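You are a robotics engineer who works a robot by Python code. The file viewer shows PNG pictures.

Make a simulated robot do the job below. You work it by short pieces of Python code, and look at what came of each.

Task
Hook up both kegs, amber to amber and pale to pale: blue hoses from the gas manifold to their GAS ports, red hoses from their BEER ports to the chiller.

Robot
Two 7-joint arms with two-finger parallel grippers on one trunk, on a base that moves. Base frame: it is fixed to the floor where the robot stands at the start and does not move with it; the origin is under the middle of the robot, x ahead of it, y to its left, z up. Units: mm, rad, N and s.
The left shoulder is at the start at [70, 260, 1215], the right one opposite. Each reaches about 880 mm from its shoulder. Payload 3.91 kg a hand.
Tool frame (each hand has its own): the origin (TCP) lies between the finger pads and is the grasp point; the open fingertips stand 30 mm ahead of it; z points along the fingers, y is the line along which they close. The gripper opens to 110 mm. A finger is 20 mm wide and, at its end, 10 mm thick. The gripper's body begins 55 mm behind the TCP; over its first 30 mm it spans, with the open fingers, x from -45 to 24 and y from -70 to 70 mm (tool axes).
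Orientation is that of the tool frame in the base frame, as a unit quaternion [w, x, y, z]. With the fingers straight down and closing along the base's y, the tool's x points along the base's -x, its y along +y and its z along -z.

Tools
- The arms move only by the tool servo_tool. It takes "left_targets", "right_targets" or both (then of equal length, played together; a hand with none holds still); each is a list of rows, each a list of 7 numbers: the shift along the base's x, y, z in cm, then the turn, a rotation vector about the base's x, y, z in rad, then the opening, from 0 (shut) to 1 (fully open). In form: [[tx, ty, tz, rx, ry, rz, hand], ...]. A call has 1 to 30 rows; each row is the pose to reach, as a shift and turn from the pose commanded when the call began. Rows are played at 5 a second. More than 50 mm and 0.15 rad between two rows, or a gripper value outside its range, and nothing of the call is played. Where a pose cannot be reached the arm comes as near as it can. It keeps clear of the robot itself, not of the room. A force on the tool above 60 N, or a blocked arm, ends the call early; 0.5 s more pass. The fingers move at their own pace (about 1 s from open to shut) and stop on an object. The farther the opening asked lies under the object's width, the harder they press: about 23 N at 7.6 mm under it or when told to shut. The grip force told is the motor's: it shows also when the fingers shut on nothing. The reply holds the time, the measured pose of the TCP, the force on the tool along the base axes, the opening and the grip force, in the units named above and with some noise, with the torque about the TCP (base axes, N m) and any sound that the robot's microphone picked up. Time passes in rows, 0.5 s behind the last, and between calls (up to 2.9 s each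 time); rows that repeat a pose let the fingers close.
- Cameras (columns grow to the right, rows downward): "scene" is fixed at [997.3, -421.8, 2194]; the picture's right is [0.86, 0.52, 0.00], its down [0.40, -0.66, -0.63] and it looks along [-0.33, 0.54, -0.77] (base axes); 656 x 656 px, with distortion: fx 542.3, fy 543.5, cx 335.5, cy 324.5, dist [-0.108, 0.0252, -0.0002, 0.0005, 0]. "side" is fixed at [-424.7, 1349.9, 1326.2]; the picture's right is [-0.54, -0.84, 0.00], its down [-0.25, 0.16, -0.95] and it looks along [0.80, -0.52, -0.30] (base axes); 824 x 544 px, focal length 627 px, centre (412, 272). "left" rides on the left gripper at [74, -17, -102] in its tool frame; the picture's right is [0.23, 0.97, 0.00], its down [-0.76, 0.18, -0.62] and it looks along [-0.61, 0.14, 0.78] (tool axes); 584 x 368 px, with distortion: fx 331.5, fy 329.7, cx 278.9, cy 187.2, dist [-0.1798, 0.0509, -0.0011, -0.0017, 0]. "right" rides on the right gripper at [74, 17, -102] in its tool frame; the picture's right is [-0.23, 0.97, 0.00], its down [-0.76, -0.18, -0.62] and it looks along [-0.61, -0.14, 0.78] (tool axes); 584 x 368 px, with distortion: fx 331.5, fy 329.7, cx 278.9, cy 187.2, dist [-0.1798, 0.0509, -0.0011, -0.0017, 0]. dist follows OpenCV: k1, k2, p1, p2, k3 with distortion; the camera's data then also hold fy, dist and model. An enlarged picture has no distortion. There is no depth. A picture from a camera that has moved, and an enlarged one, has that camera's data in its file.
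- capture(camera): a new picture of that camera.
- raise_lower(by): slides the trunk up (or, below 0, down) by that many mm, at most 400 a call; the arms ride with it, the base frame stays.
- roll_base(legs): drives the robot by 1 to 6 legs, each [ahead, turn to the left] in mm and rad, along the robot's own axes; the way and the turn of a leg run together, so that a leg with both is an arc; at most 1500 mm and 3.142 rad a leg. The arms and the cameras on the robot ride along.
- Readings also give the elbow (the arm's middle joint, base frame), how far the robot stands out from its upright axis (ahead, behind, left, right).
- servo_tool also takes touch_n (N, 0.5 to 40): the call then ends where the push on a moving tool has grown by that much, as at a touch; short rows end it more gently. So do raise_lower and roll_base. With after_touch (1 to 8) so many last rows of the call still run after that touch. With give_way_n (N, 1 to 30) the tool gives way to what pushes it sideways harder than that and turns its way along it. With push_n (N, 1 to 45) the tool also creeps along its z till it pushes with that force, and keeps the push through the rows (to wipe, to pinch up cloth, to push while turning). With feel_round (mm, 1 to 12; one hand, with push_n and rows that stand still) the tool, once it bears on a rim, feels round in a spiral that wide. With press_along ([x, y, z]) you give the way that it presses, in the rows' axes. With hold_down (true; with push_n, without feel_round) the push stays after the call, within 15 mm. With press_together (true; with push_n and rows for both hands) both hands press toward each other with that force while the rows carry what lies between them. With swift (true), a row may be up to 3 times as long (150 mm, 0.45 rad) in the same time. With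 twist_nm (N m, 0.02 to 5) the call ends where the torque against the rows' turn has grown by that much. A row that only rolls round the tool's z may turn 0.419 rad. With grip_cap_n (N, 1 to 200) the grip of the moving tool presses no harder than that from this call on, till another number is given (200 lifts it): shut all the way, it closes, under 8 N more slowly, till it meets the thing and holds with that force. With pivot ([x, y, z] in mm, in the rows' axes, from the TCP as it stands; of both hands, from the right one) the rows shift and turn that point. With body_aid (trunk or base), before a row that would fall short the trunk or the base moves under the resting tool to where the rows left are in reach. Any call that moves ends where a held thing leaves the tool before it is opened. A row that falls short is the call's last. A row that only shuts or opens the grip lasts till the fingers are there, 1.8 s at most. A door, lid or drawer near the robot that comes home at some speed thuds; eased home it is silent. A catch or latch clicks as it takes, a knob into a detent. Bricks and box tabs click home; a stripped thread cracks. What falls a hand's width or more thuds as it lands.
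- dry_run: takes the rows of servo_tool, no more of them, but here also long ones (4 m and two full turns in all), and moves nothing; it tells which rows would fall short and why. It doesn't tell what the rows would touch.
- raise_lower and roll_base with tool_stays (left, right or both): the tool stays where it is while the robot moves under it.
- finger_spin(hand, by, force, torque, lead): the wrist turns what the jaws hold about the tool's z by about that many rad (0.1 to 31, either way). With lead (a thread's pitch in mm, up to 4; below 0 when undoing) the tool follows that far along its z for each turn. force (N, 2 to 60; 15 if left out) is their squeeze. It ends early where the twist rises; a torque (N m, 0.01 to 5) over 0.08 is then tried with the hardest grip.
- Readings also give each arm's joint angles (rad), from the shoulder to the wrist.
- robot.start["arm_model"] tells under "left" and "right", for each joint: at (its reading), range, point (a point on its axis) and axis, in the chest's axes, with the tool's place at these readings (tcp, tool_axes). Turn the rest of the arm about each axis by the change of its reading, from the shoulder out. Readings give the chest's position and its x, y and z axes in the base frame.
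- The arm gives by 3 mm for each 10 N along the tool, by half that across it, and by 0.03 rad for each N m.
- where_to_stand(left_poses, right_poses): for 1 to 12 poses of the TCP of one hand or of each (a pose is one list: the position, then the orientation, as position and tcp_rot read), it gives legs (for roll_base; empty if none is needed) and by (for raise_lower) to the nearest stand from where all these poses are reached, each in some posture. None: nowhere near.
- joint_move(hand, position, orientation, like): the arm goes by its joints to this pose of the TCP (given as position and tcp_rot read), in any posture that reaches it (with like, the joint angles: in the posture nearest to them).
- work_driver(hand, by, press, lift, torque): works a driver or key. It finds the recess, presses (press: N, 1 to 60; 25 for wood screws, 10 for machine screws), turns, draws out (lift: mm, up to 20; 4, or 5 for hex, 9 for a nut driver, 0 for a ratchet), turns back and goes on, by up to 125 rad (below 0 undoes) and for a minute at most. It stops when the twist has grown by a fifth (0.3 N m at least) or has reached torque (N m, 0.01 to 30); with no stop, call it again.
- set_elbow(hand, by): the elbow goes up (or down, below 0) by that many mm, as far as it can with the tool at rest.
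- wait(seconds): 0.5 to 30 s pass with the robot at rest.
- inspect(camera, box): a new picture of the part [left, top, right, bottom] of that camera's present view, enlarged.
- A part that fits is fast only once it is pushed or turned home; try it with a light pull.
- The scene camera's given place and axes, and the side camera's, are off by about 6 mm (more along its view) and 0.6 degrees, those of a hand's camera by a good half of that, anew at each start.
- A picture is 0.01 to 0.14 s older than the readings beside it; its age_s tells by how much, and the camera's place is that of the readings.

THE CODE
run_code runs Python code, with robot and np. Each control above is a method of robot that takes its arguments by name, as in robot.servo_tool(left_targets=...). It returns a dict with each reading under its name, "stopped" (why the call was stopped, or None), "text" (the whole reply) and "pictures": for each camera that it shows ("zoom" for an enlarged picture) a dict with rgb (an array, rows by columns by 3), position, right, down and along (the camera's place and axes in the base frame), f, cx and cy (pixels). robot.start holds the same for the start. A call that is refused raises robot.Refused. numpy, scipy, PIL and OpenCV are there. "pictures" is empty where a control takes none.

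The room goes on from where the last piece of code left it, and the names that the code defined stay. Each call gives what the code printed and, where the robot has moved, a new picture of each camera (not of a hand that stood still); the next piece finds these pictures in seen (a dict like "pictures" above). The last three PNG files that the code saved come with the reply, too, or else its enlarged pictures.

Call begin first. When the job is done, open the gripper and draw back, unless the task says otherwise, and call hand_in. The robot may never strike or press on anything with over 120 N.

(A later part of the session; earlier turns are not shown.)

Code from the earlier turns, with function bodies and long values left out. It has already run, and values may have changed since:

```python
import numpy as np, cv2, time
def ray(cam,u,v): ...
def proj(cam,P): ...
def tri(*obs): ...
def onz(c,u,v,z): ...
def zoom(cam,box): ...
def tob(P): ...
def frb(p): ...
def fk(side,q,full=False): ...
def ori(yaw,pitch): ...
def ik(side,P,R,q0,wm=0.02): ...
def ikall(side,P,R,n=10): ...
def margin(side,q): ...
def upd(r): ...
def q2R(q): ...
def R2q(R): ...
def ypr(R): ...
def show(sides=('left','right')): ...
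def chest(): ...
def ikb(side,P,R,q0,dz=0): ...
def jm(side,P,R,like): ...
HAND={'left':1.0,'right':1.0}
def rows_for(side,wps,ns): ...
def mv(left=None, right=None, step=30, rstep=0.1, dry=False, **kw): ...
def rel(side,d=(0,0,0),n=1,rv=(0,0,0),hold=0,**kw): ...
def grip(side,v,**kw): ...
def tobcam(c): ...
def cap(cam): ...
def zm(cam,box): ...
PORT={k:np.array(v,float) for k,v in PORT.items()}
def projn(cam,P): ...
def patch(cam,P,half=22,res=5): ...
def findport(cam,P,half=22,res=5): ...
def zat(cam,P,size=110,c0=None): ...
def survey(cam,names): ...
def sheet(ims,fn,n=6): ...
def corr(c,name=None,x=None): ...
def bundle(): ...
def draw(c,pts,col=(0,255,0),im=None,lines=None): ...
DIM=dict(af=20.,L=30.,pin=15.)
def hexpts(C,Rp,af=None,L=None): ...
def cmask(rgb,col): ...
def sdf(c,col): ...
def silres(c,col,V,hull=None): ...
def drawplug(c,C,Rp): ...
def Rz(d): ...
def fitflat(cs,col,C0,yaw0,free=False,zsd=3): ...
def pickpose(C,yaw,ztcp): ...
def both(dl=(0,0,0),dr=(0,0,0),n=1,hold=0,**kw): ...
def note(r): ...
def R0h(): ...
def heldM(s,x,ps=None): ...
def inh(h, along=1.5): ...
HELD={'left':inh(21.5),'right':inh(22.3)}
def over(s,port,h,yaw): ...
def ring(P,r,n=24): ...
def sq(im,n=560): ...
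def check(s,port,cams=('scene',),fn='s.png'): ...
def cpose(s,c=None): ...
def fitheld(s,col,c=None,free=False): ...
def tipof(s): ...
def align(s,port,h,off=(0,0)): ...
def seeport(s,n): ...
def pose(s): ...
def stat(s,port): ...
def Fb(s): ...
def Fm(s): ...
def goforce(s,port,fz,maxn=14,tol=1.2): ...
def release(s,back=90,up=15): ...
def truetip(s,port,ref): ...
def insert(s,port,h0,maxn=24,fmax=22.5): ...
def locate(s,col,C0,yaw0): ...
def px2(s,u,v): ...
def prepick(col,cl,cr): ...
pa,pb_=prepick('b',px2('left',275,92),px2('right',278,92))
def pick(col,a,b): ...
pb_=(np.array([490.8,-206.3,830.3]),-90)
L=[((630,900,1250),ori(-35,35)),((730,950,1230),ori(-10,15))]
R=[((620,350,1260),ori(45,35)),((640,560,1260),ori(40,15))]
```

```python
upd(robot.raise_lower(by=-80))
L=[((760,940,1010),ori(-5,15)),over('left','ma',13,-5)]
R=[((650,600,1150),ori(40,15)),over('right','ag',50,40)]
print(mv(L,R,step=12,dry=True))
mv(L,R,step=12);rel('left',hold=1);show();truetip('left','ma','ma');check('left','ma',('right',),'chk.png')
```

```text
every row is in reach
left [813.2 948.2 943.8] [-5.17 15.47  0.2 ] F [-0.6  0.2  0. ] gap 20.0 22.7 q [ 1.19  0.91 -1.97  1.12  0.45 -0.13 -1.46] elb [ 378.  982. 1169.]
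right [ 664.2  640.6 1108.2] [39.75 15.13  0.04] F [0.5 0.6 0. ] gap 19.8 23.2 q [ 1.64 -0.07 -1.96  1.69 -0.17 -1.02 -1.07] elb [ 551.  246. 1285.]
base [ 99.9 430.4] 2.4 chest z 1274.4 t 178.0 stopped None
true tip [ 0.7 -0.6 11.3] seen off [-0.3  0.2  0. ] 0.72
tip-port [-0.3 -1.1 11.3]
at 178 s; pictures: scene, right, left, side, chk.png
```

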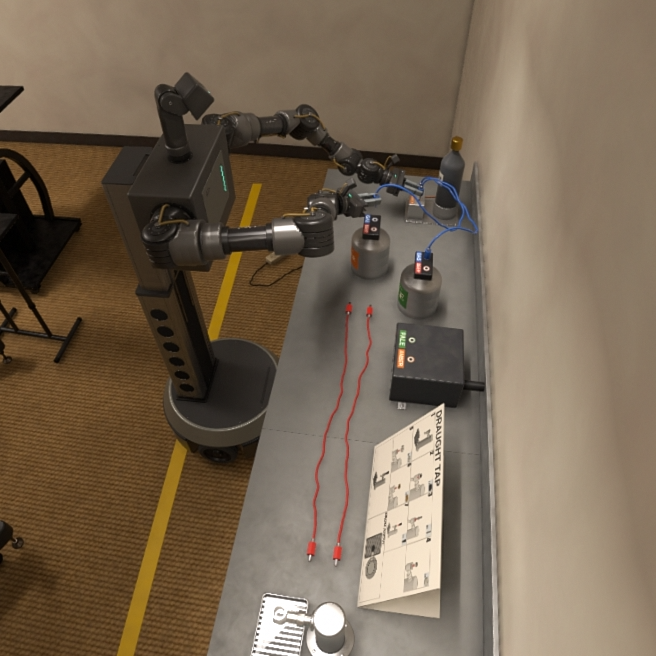

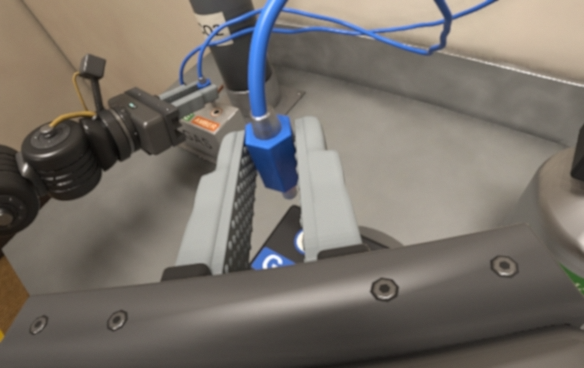

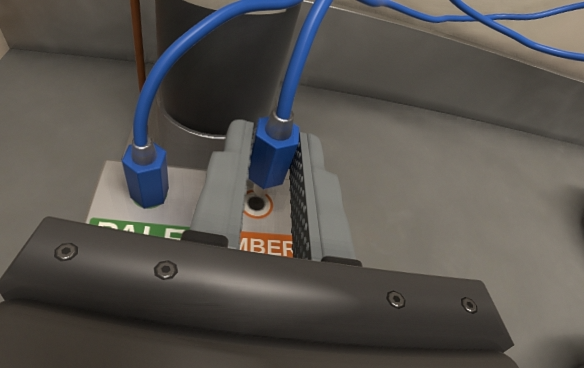

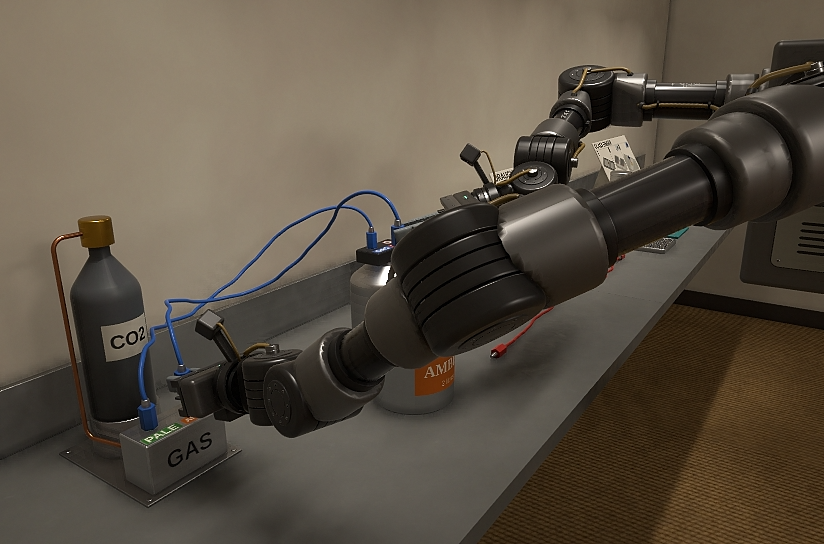

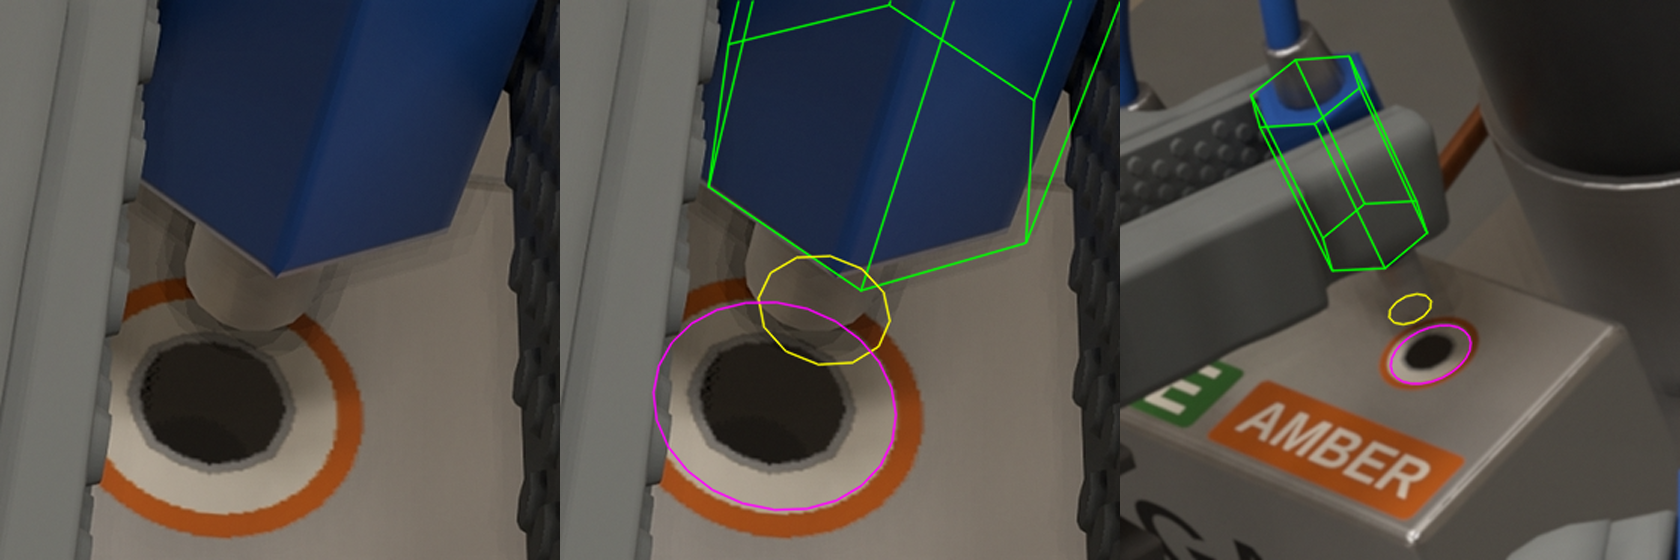

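```python
def check(s,port,cams=('scene',),fn='chk.png'):
    C_,R_=heldM(s,HELD[s]);tip=C_+R_[:,0]*(DIM['L']/2+DIM['pin']);print('tip-port',(tip-PORT[port]).round(1));ims=[]
    for cam,sz in [(s,62)]+[(c,62 if c in HAND else (91 if c=='side' else 50)) for c in cams]:
        c=zat(cam,(tip+PORT[port])/2+[0,0,4],sz)
        if c is None: continue
        im=drawplug(c,*(heldM(s,HELD[s],cpose(s,c)) if cam==s else (C_,R_)));pts,ln=ring(PORT[port],7.7);im=draw(corr(c),pts,(255,0,255),im,ln)
        if cam==s: ims.append(sq(c['rgb']));check.c=c;ims.append(sq(im))
        else: ims.append(sq(c['rgb']))
    sheet(ims,fn,len(ims))
rel('left',(-1.8,.4,-8.3),n=3,hold=1);check('left','ma',('right',))
```

```text
tip-port [-1.6  0.7  4.6]
at 179 s; pictures: scene, left, side, chk.png
```

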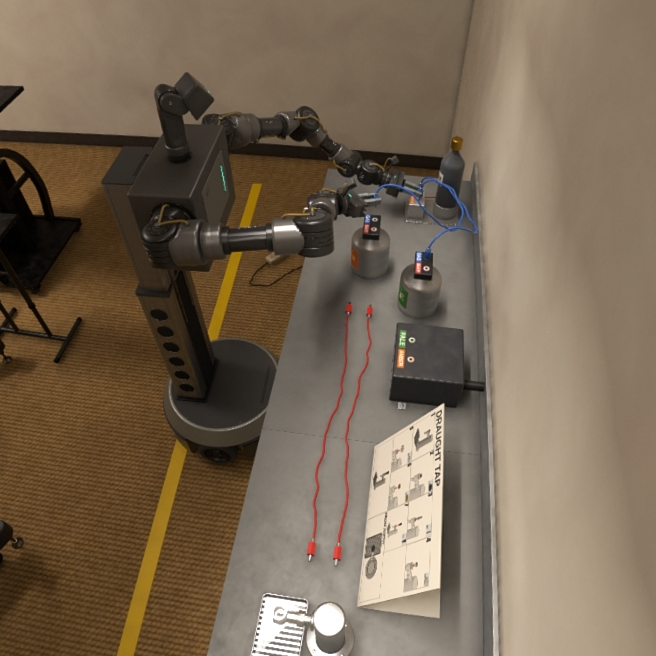

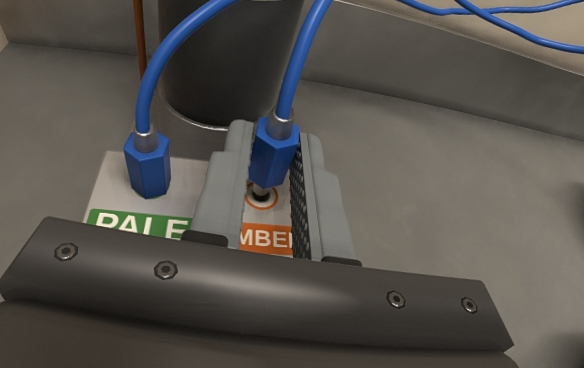

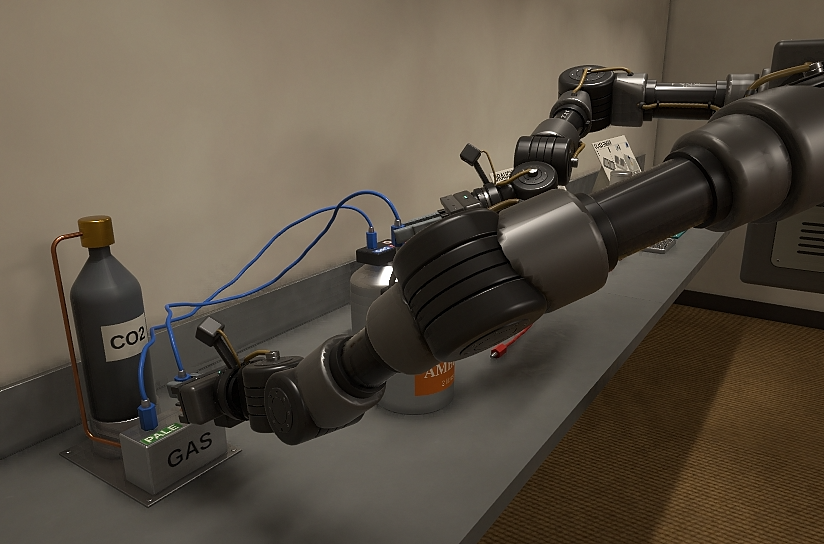

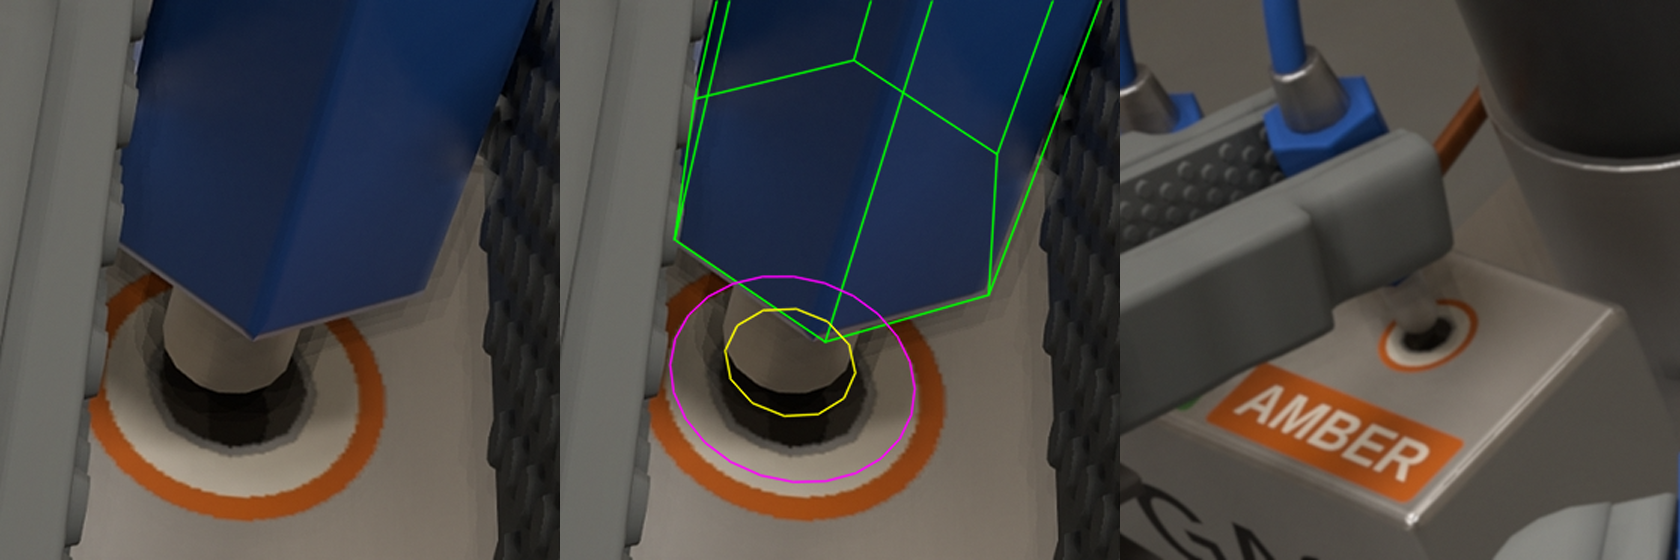

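```python
rel('left',(0,-.4,0))
ok=insert('left','ma',4.0);print(ok)
if ok: goforce('left','ma',-4);print(Fm('left'))
check('left','ma',('right',))
```

```text
left ma tip-port [-2.  -0.6 -2.9] F [-0.4  0.1  4.7] M [ 0.01 -0.03  0.01] gap 20.0
left ma tip-port [-2.  -0.6 -3.1] F [-1.4  0.1  4.9] M [ 0.   -0.07  0.01] gap 20.0
left ma tip-port [-2.2 -1.3 -4. ] F [-1.9  0.5  5.1] M [ 0.05 -0.04  0.03] gap 20.0
left ma tip-port [-2.  -0.2 -7.1] F [-1.5  0.4  3. ] M [ 0.01 -0.01  0.01] gap 20.0
left ma tip-port [-2.3  0.5 -8.8] F [-1.7  1.2  5.8] M [ 0.02 -0.04  0.01] gap 20.0
left ma tip-port [-2.5 -0.4 -8.5] F [1.3 0.5 6.8] M [ 0.04 -0.14  0.05] gap 20.0
left ma tip-port [-2.2 -0.2 -8.7] F [0.6 0.6 8.8] M [ 0.02 -0.23  0.04] gap 20.0
left ma tip-port [-2.1 -0.2 -9.1] F [-1.  -0.3 11.6] M [-0.04 -0.16  0.01] gap 20.0
left ma tip-port [-2.4 -0.1 -9.1] F [-1.5 -0.3 11.9] M [ 0.02 -0.19  0.  ] gap 20.0
left ma tip-port [-2.3 -0.3 -9.4] F [ 0.3  0.3 12.2] M [-0.01 -0.23  0.03] gap 20.0
left ma tip-port [-1.6 -0.4 -9.7] F [-0.5 -1.1 13.8] M [-0.05 -0.29  0.03] gap 20.0
left ma tip-port [ -1.8  -1.2 -10.3] F [-1.9 -0.5 14.7] M [-0.05 -0.31 -0.03] gap 20.0
>> heard: snap
left ma tip-port [ -1.6  -0.9 -14.2] F [ 1.2 -1.  10.1] M [-0.06 -0.26  0.01] gap 20.0
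True
left ma tip-port [ -1.8  -0.5 -14.1] F [ 1.1 -1.1  8. ] M [-0.04 -0.21  0.  ] gap 20.0
left ma tip-port [ -1.4  -0.4 -14.2] F [1.5 0.3 4.4] M [-0.05 -0.11  0.03] gap 20.0
left ma tip-port [ -2.   -0.2 -13.8] F [1.5 0.4 0.6] M [ 0.01 -0.08 -0.01] gap 20.0
left ma tip-port [ -2.1  -0.1 -13.8] F [-0.  -0.8 -3.5] M [-0.02  0.08 -0.01] gap 20.0
[ 0.77545042 -0.32307376 -3.53      ]
tip-port [ -2.1  -0.1 -13.8]
at 193 s; pictures: scene, left, side, chk.png
```

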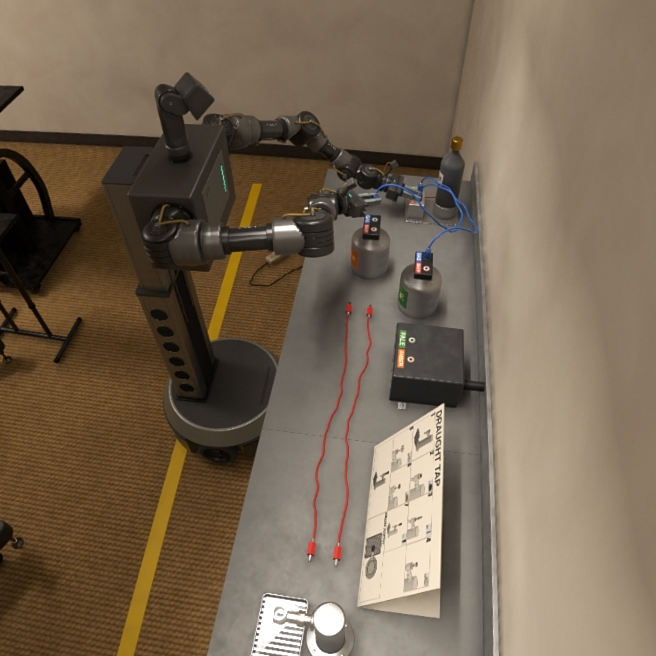

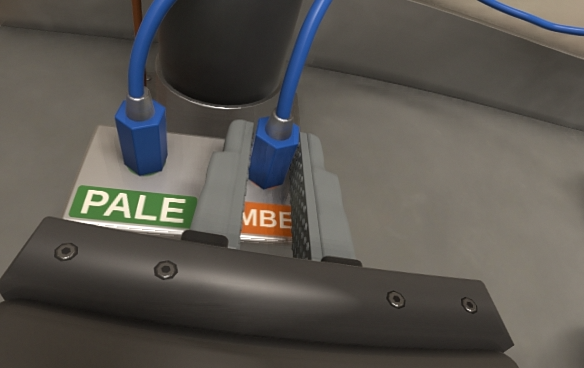

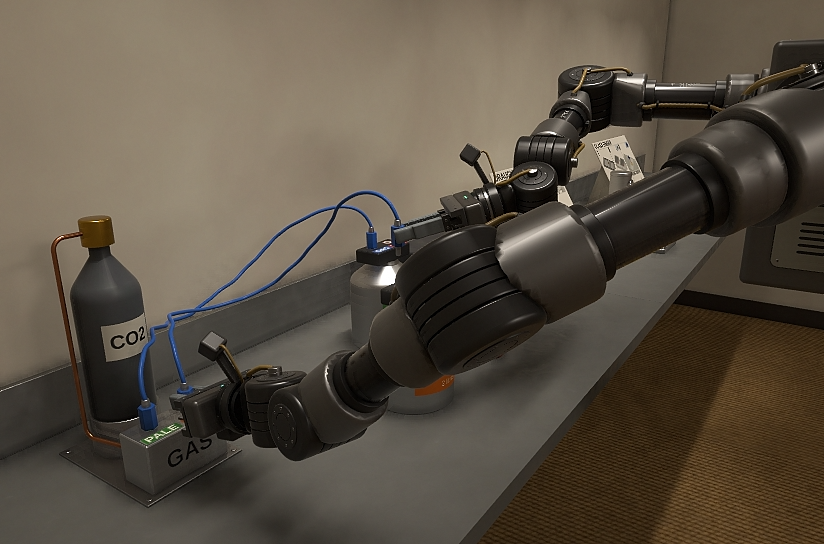

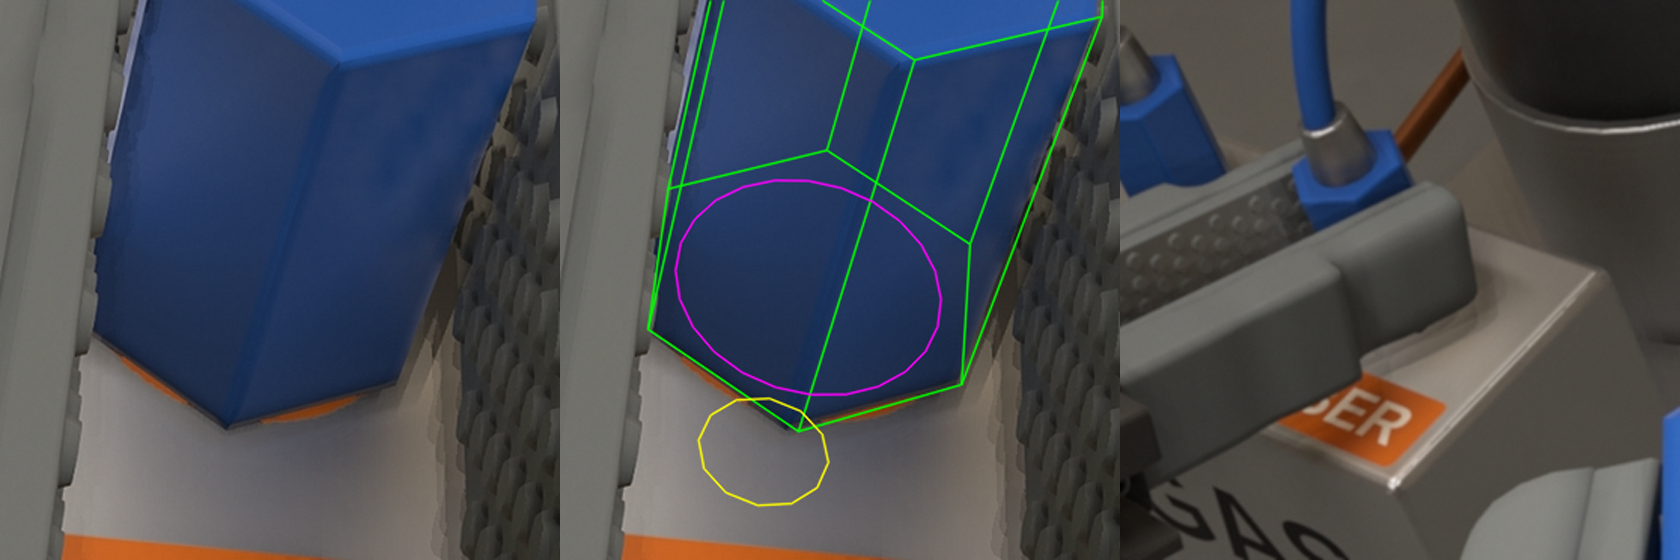

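```python
rel('left',(0,0,-2),hold=1);release('left',back=110,up=20)
HAND['left']=0.8
mv(left=[((630,900,1030),ori(-25,20)),((600,790,1090),ori(-55,15))],step=25)
mv(right=over('right','ag',12,40),step=8);rel('right',hold=1);truetip('right','ag','ag');truetip('right','ag','ab');check('right','ag',('left',));show()
```

```text
left [704.8 959.3 970.2] [-5.08 15.19  0.23] F [ 0.1 -0.8  0. ] gap 36.5 0.1 q [ 1.2   1.2  -2.    1.57  0.54 -0.24 -1.64] elb [ 291. 1041. 1205.]
base [ 99.9 430.4] 2.4 chest z 1275.6 t 197.3 stopped None
true tip [ 0.2  1.1 13. ] seen off [-0.1 -1.4  0. ] 0.78
true tip [-1.5  1.6 13. ] seen off [ 1.6 -1.9  0. ] 0.59
tip-port [ 0.   0.4 12.5]
left [ 602.4  789.4 1089.9] [-54.88  14.97  -0.13] F [ 0.1  0.6 -0.1] gap 88.2 0.1 q [ 1.46  1.4  -1.87  1.96  0.01  0.39 -1.88] elb [ 237. 1062. 1256.]
right [ 664.2  640.6 1071.3] [40.25 14.76  0.2 ] F [-0.9 -0.4 -1.2] gap 19.8 23.1 q [ 1.62 -0.1  -2.1   1.65  0.02 -1.02 -1.12] elb [ 545.  253. 1277.]
base [ 99.9 430.4] 2.4 chest z 1275.6 t 201.7 stopped None
at 202 s; pictures: scene, right, left, side, chk.png
```

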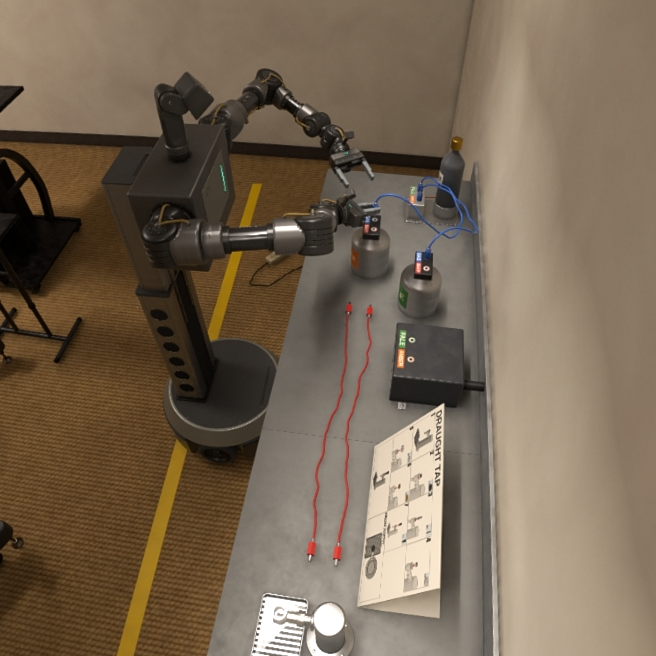

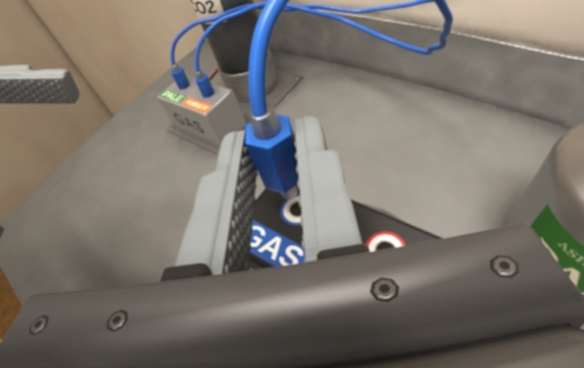

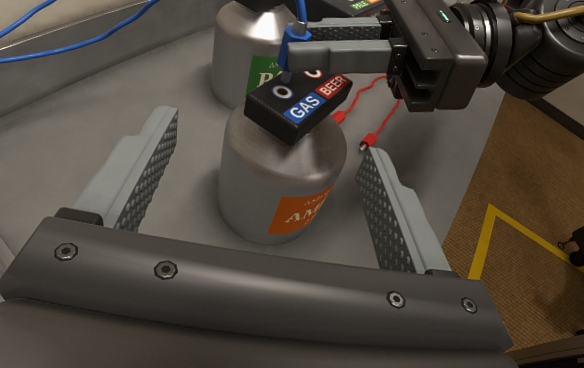

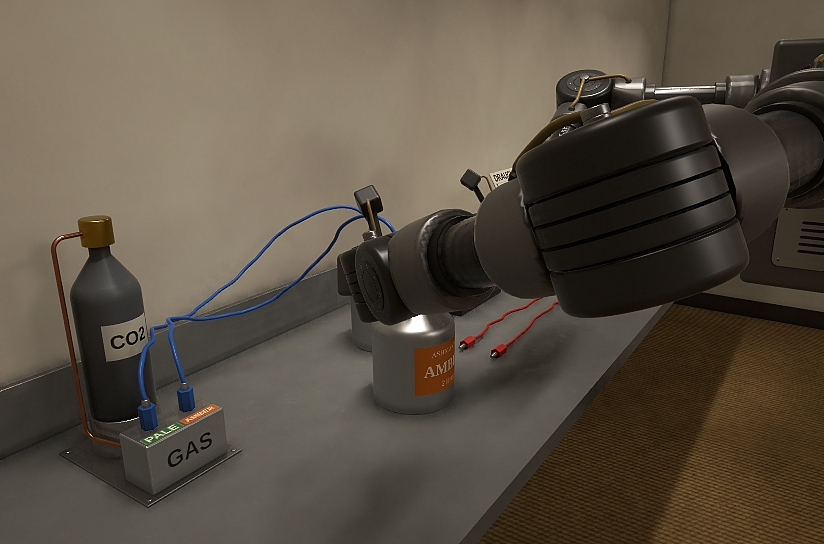

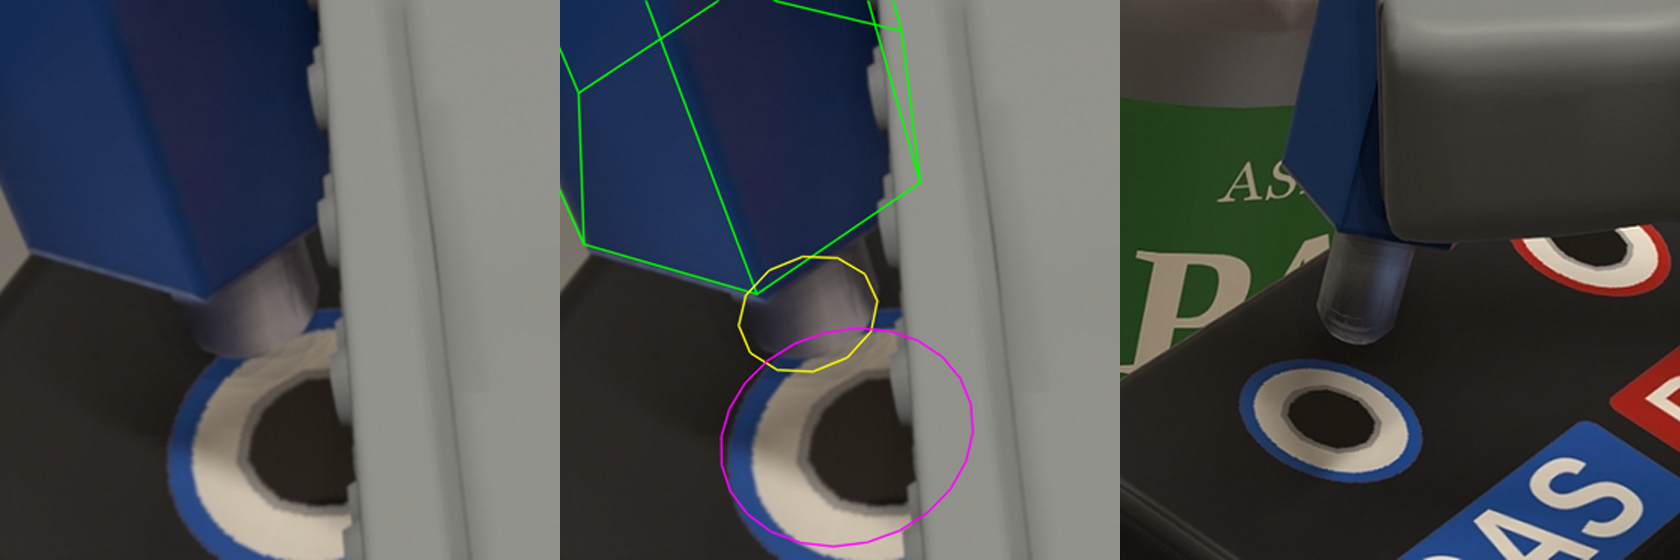

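```python
rel('right',(.5,-1.1,-9.5),n=3,hold=1);check('right','ag',('left',))
```

```text
tip-port [ 0.6 -1.3  3.1]
at 203 s; pictures: scene, right, side, chk.png
```

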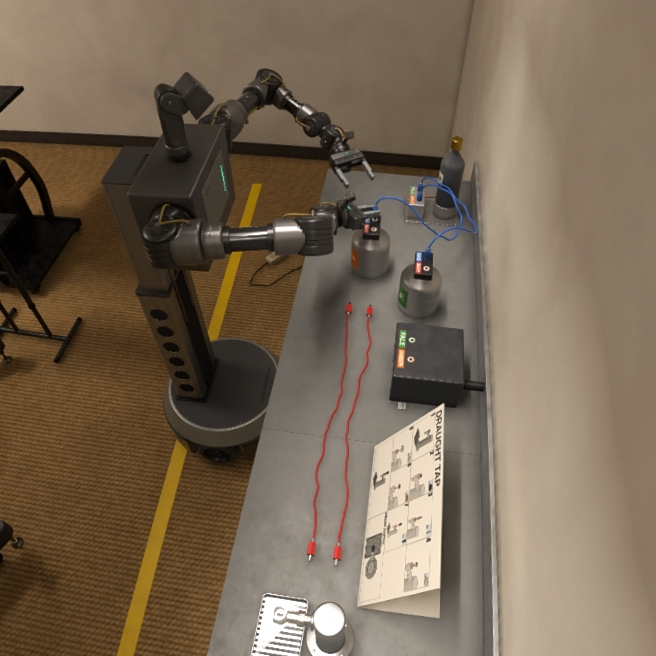

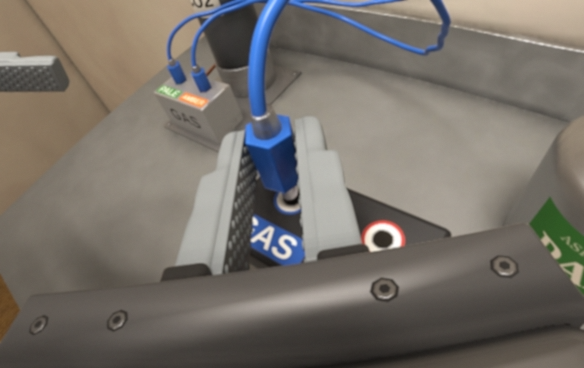

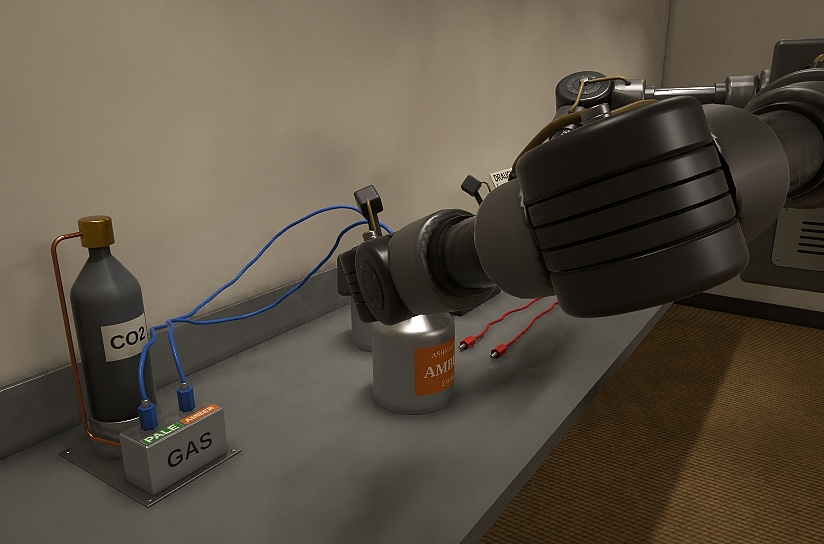

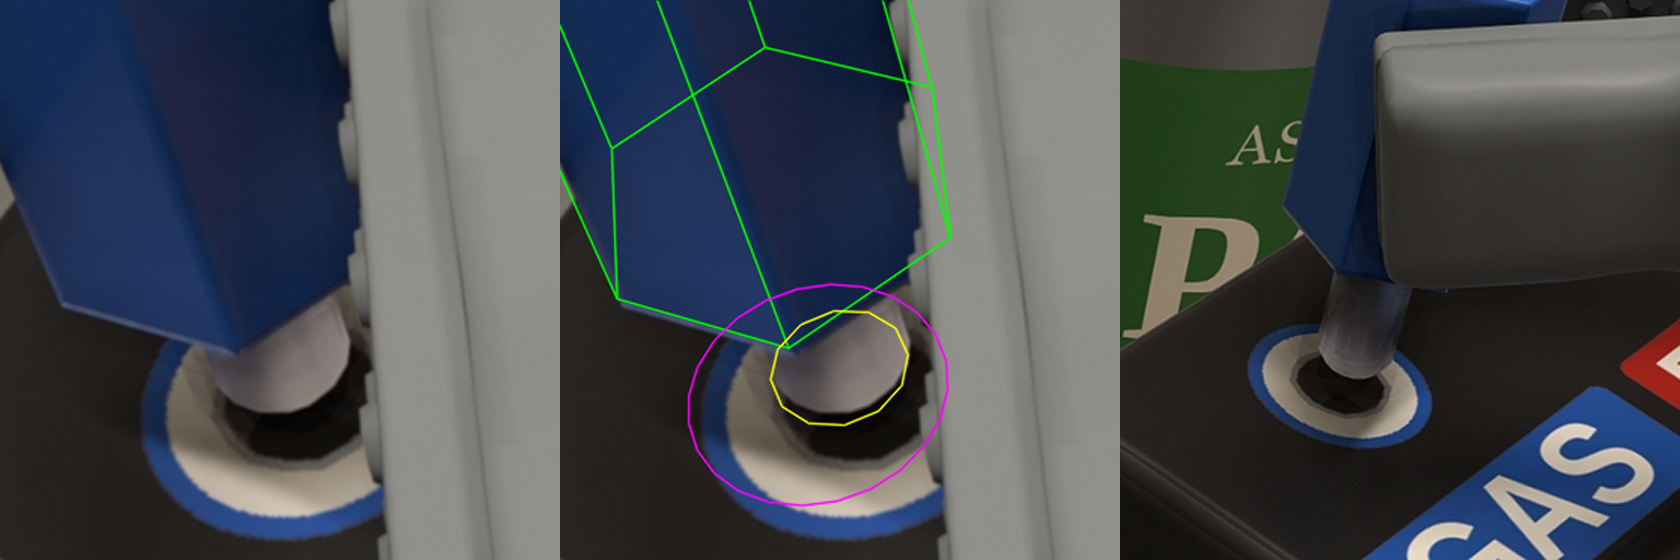

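```python
rel('right',(.7,.7,0),hold=1)
ok=insert('right','ag',3.5);print(ok)
if ok: goforce('right','ag',-3.5);print(Fm('right'))
check('right','ag',('left',))
```

```text
right ag tip-port [ 0.2 -1.4 -4.4] F [-1.7 -0.9  1.9] M [0.   0.05 0.  ] gap 19.8
right ag tip-port [ 1.2 -1.2 -5.9] F [-0.  -2.3  4.6] M [-0.04 -0.02 -0.03] gap 19.8
right ag tip-port [ 0.5 -1.5 -5.7] F [ 0.3 -0.8  4.2] M [ 0.04 -0.06  0.  ] gap 19.8
right ag tip-port [ 0.4 -1.  -8.8] F [ 0.7 -0.1  3.1] M [ 0.02 -0.02 -0.01] gap 19.8
right ag tip-port [ 1.2 -2.2 -9.8] F [ 0.1 -0.7  3.4] M [ 0.04 -0.13  0.02] gap 19.8
right ag tip-port [ 1.2 -2.2 -9.9] F [-0.1 -1.3  4.7] M [ 0.09 -0.08 -0.02] gap 19.8
right ag tip-port [ -0.5  -0.9 -11.5] F [-0.4  1.3  8.2] M [ 0.16 -0.16 -0.02] gap 19.8
right ag tip-port [  0.2  -0.8 -11.8] F [-0.6 -1.4 11.7] M [ 0.17 -0.16  0.02] gap 19.8
right ag tip-port [ -0.1  -0.5 -11.5] F [-1.8 -1.5 13. ] M [ 0.16 -0.14 -0.01] gap 19.8
right ag tip-port [ -0.   -1.2 -12.2] F [-0.2 -0.9 14.4] M [ 0.19 -0.24 -0.03] gap 19.8
right ag tip-port [  0.   -1.7 -12.9] F [ 1.  -1.8 15.8] M [ 0.2  -0.27 -0.01] gap 19.8
>> heard: snap
right ag tip-port [  0.3  -1.5 -16.7] F [ 0.8  0.2 11.3] M [ 0.22 -0.22  0.01] gap 19.8
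True
right ag tip-port [  0.3  -1.5 -16. ] F [0.1 0.1 6.1] M [ 0.12 -0.14  0.01] gap 19.8
right ag tip-port [ -0.2  -1.1 -16.1] F [-1.3  2.5 -1.5] M [ 0.07 -0.01  0.04] gap 19.8
right ag tip-port [ -0.6  -1.7 -16.2] F [ 0.1  2.7 -6.1] M [0.01 0.1  0.09] gap 19.8
right ag tip-port [ -0.5  -1.1 -16.5] F [ 0.8 -1.  -6. ] M [-0.1   0.08  0.03] gap 19.8
right ag tip-port [ -0.3  -1.6 -17. ] F [ 2.7 -0.2  0.7] M [ 0.01 -0.1  -0.01] gap 19.8
right ag tip-port [ -0.3  -1.6 -17. ] F [2.5 0.7 0.3] M [ 0.01 -0.03 -0.04] gap 19.8
right ag tip-port [ -0.4  -1.5 -16.6] F [ 1.  -1.3 -8.9] M [-0.12  0.04  0.  ] gap 19.8
right ag tip-port [  0.3  -1.6 -16.4] F [-1.7  0.1 -6. ] M [-0.05  0.18  0.03] gap 19.8
right ag tip-port [  0.5  -1.1 -16.1] F [ 0.2  1.1 -1. ] M [0.08 0.08 0.02] gap 19.8
right ag tip-port [ -0.   -2.  -16.2] F [ 1.6 -0.   1.2] M [ 0.05 -0.    0.01] gap 19.8
right ag tip-port [  0.4  -1.5 -16.3] F [-0.8 -0.4 -5.9] M [-0.06  0.08  0.01] gap 19.8
[-0.0787791  -0.73911694 -3.82      ]
tip-port [  0.4  -1.5 -16.3]
at 221 s; pictures: scene, right, side, chk.png
```

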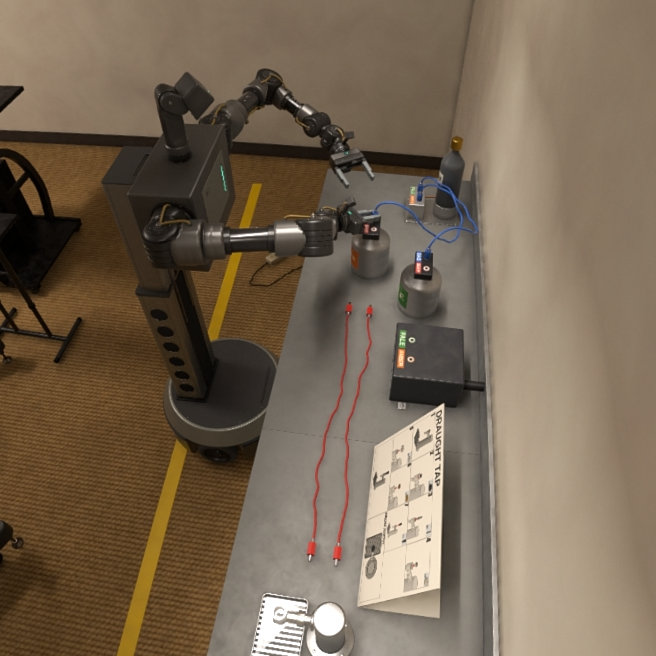

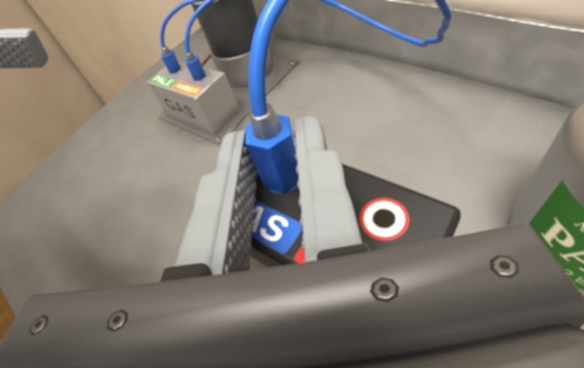

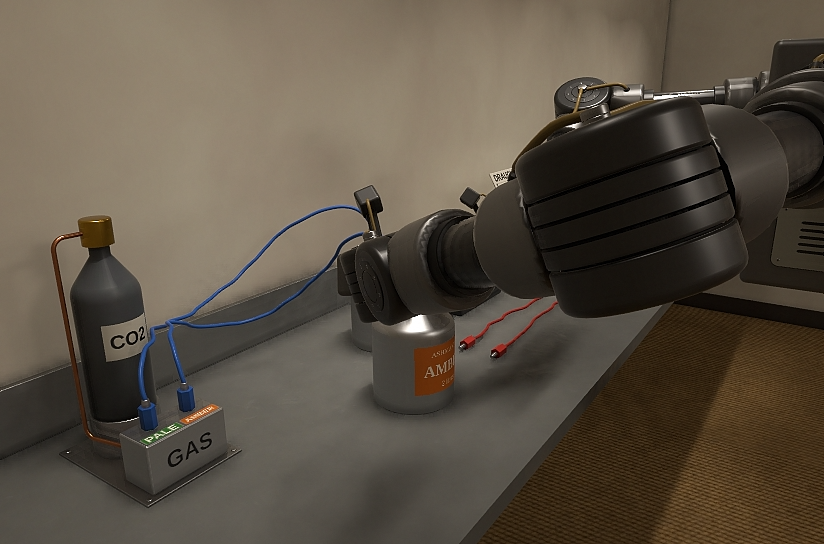

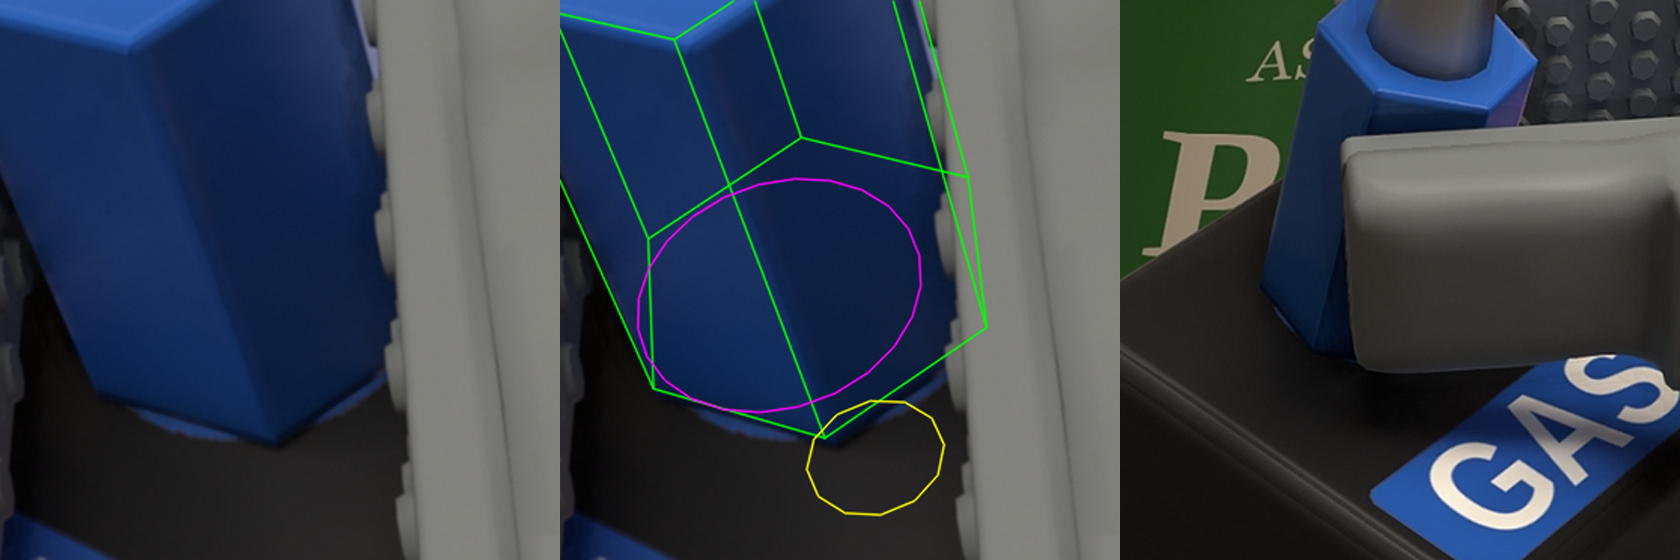

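```python
rel('right',(0,0,-1),hold=1);release('right',back=90,up=30)
upd(robot.raise_lower(by=80))
mv(((540,760,1230),ori(-55,45)),((540,250,1230),ori(55,45)),step=30);show()
def iks(side,st,P,R,q0):
    q,e=ik(side,np.array(P,float)-st,R,np.array(q0,float));print('  ',side,P,q.round(2),round(e,3),(fk(side,q,True)[2][3]+st).round())
for st in(np.array([110,90,1330.]),):
    iks('left',st,(696,405,853),ori(-90,105),[1.4,.5,-2.2,1.6,-1.1,-.3,-2]);iks('right',st,(689,-378,853),ori(90,105),[1.4,.8,-2.2,1.4,-1,-.3,-2.4])
    iks('left',st,(627,405,853),ori(-90,105),[1.4,.5,-2.2,1.6,-1.1,-.3,-2]);iks('right',st,(625,-378,853),ori(90,105),[1.4,.8,-2.2,1.4,-1,-.3,-2.4])
    iks('left',st,(840,442,1045),ori(0,15),[1.2,.9,-1.9,1.3,.4,-.3,-1.5]);iks('left',st,(660,604,1045),ori(0,15),[1.2,.9,-1.9,1.3,.4,-.3,-1.5])
    iks('right',st,(812,209,975),ori(25,15),[1.5,.2,-1.8,1.4,0,-.9,-1.3]);iks('right',st,(812,139,975),ori(25,15),[1.5,.2,-1.8,1.4,0,-.9,-1.3])
```

```text
right [ 599.4  581.1 1099.2] [40.18 14.89  0.13] F [0.3 0.3 0.3] gap 36.5 0.0 q [ 1.67  0.02 -2.08  2.02  0.02 -1.25 -1.15] elb [ 560.  209. 1302.]
base [ 99.9 430.4] 2.4 chest z 1276.2 t 226.4 stopped None
left [ 538.3  758.7 1230.7] [-55.02  44.8    0.12] F [0.4 0.2 0.1] gap 88.2 0.1 q [ 1.88  1.36 -1.67  2.27 -0.89  0.2  -1.51] elb [ 247. 1062. 1388.]
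right [ 539.4  249.6 1231.9] [54.91 45.   -0.29] F [0.4 0.  0.1] gap 36.5 0.2 q [ 2.22  1.02 -2.13  2.5  -0.63 -0.18 -1.07] elb [ 376. -127. 1473.]
base [ 99.9 430.4] 2.4 chest z 1355.7 t 231.7 stopped None
   left (696, 405, 853) [ 1.38  0.32 -2.12  1.05 -1.14 -0.06 -2.32] 0.0 [ 537.  445. 1243.]
   right (689, -378, 853) [ 1.36  0.57 -2.12  0.98 -1.04 -0.03 -2.63] 0.0 [ 502. -352. 1245.]
   left (627, 405, 853) [ 1.4   0.45 -2.13  1.43 -1.15 -0.21 -2.1 ] 0.0 [ 524.  490. 1253.]
   right (625, -378, 853) [ 1.35  0.74 -2.05  1.33 -1.08 -0.23 -2.51] 0.0 [ 467. -407. 1252.]
   left (840, 442, 1045) [ 0.94  0.83 -1.36  1.53  0.26 -0.64 -1.87] 0.0 [ 408.  609. 1172.]
   left (660, 604, 1045) [ 0.34  1.36 -1.03  1.88  0.47 -0.4  -1.88] 0.0 [ 230.  714. 1237.]
   right (812, 209, 975) [ 0.98 -0.06 -1.66  0.98  0.37 -0.59 -1.94] 0.0 [ 491. -116. 1119.]
   right (812, 139, 975) [ 0.97  0.13 -1.63  1.18  0.39 -0.59 -1.99] 0.0 [ 492. -188. 1114.]
at 232 s; pictures: scene, right, left, side
```

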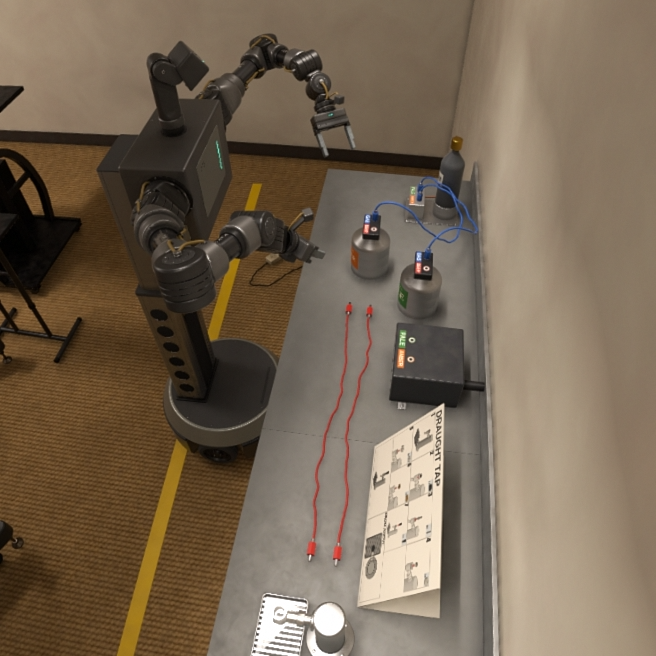

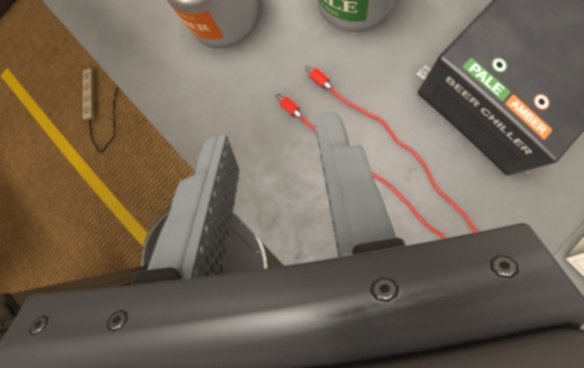

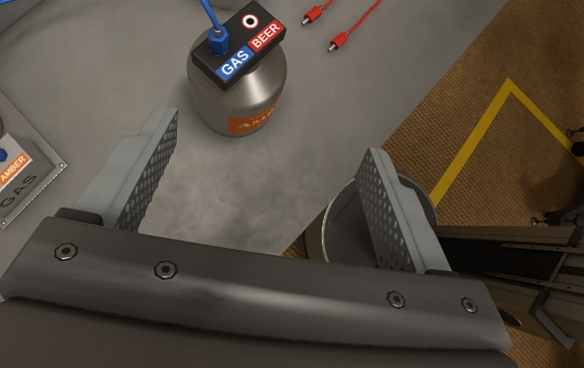

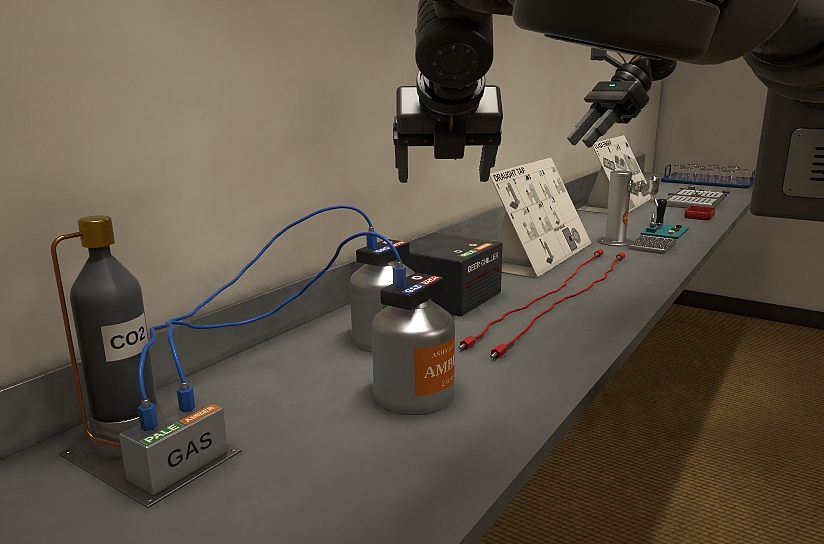

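```python
r=upd(robot.roll_base(legs=[[0,float(np.radians(89))],[-330,0],[0,float(np.radians(-91))]]));note(r);show()
```

```text
left [ 556.7  429.2 1231.4] [-54.51  44.91   0.06] F [-0.4  0.1 -0.6] gap 88.2 0.1 q [ 1.88  1.36 -1.67  2.27 -0.89  0.2  -1.51] elb [ 264.  732. 1387.]
right [ 563.1  -80.2 1231.1] [55.42 44.94 -0.33] F [ 0.5  0.2 -0.2] gap 36.5 0.1 q [ 2.22  1.02 -2.13  2.5  -0.63 -0.18 -1.07] elb [ 406. -454. 1474.]
base [121.1  97. ] 2.8 chest z 1355.7 t 242.0 stopped None
at 242 s; pictures: scene, right, left, side
```

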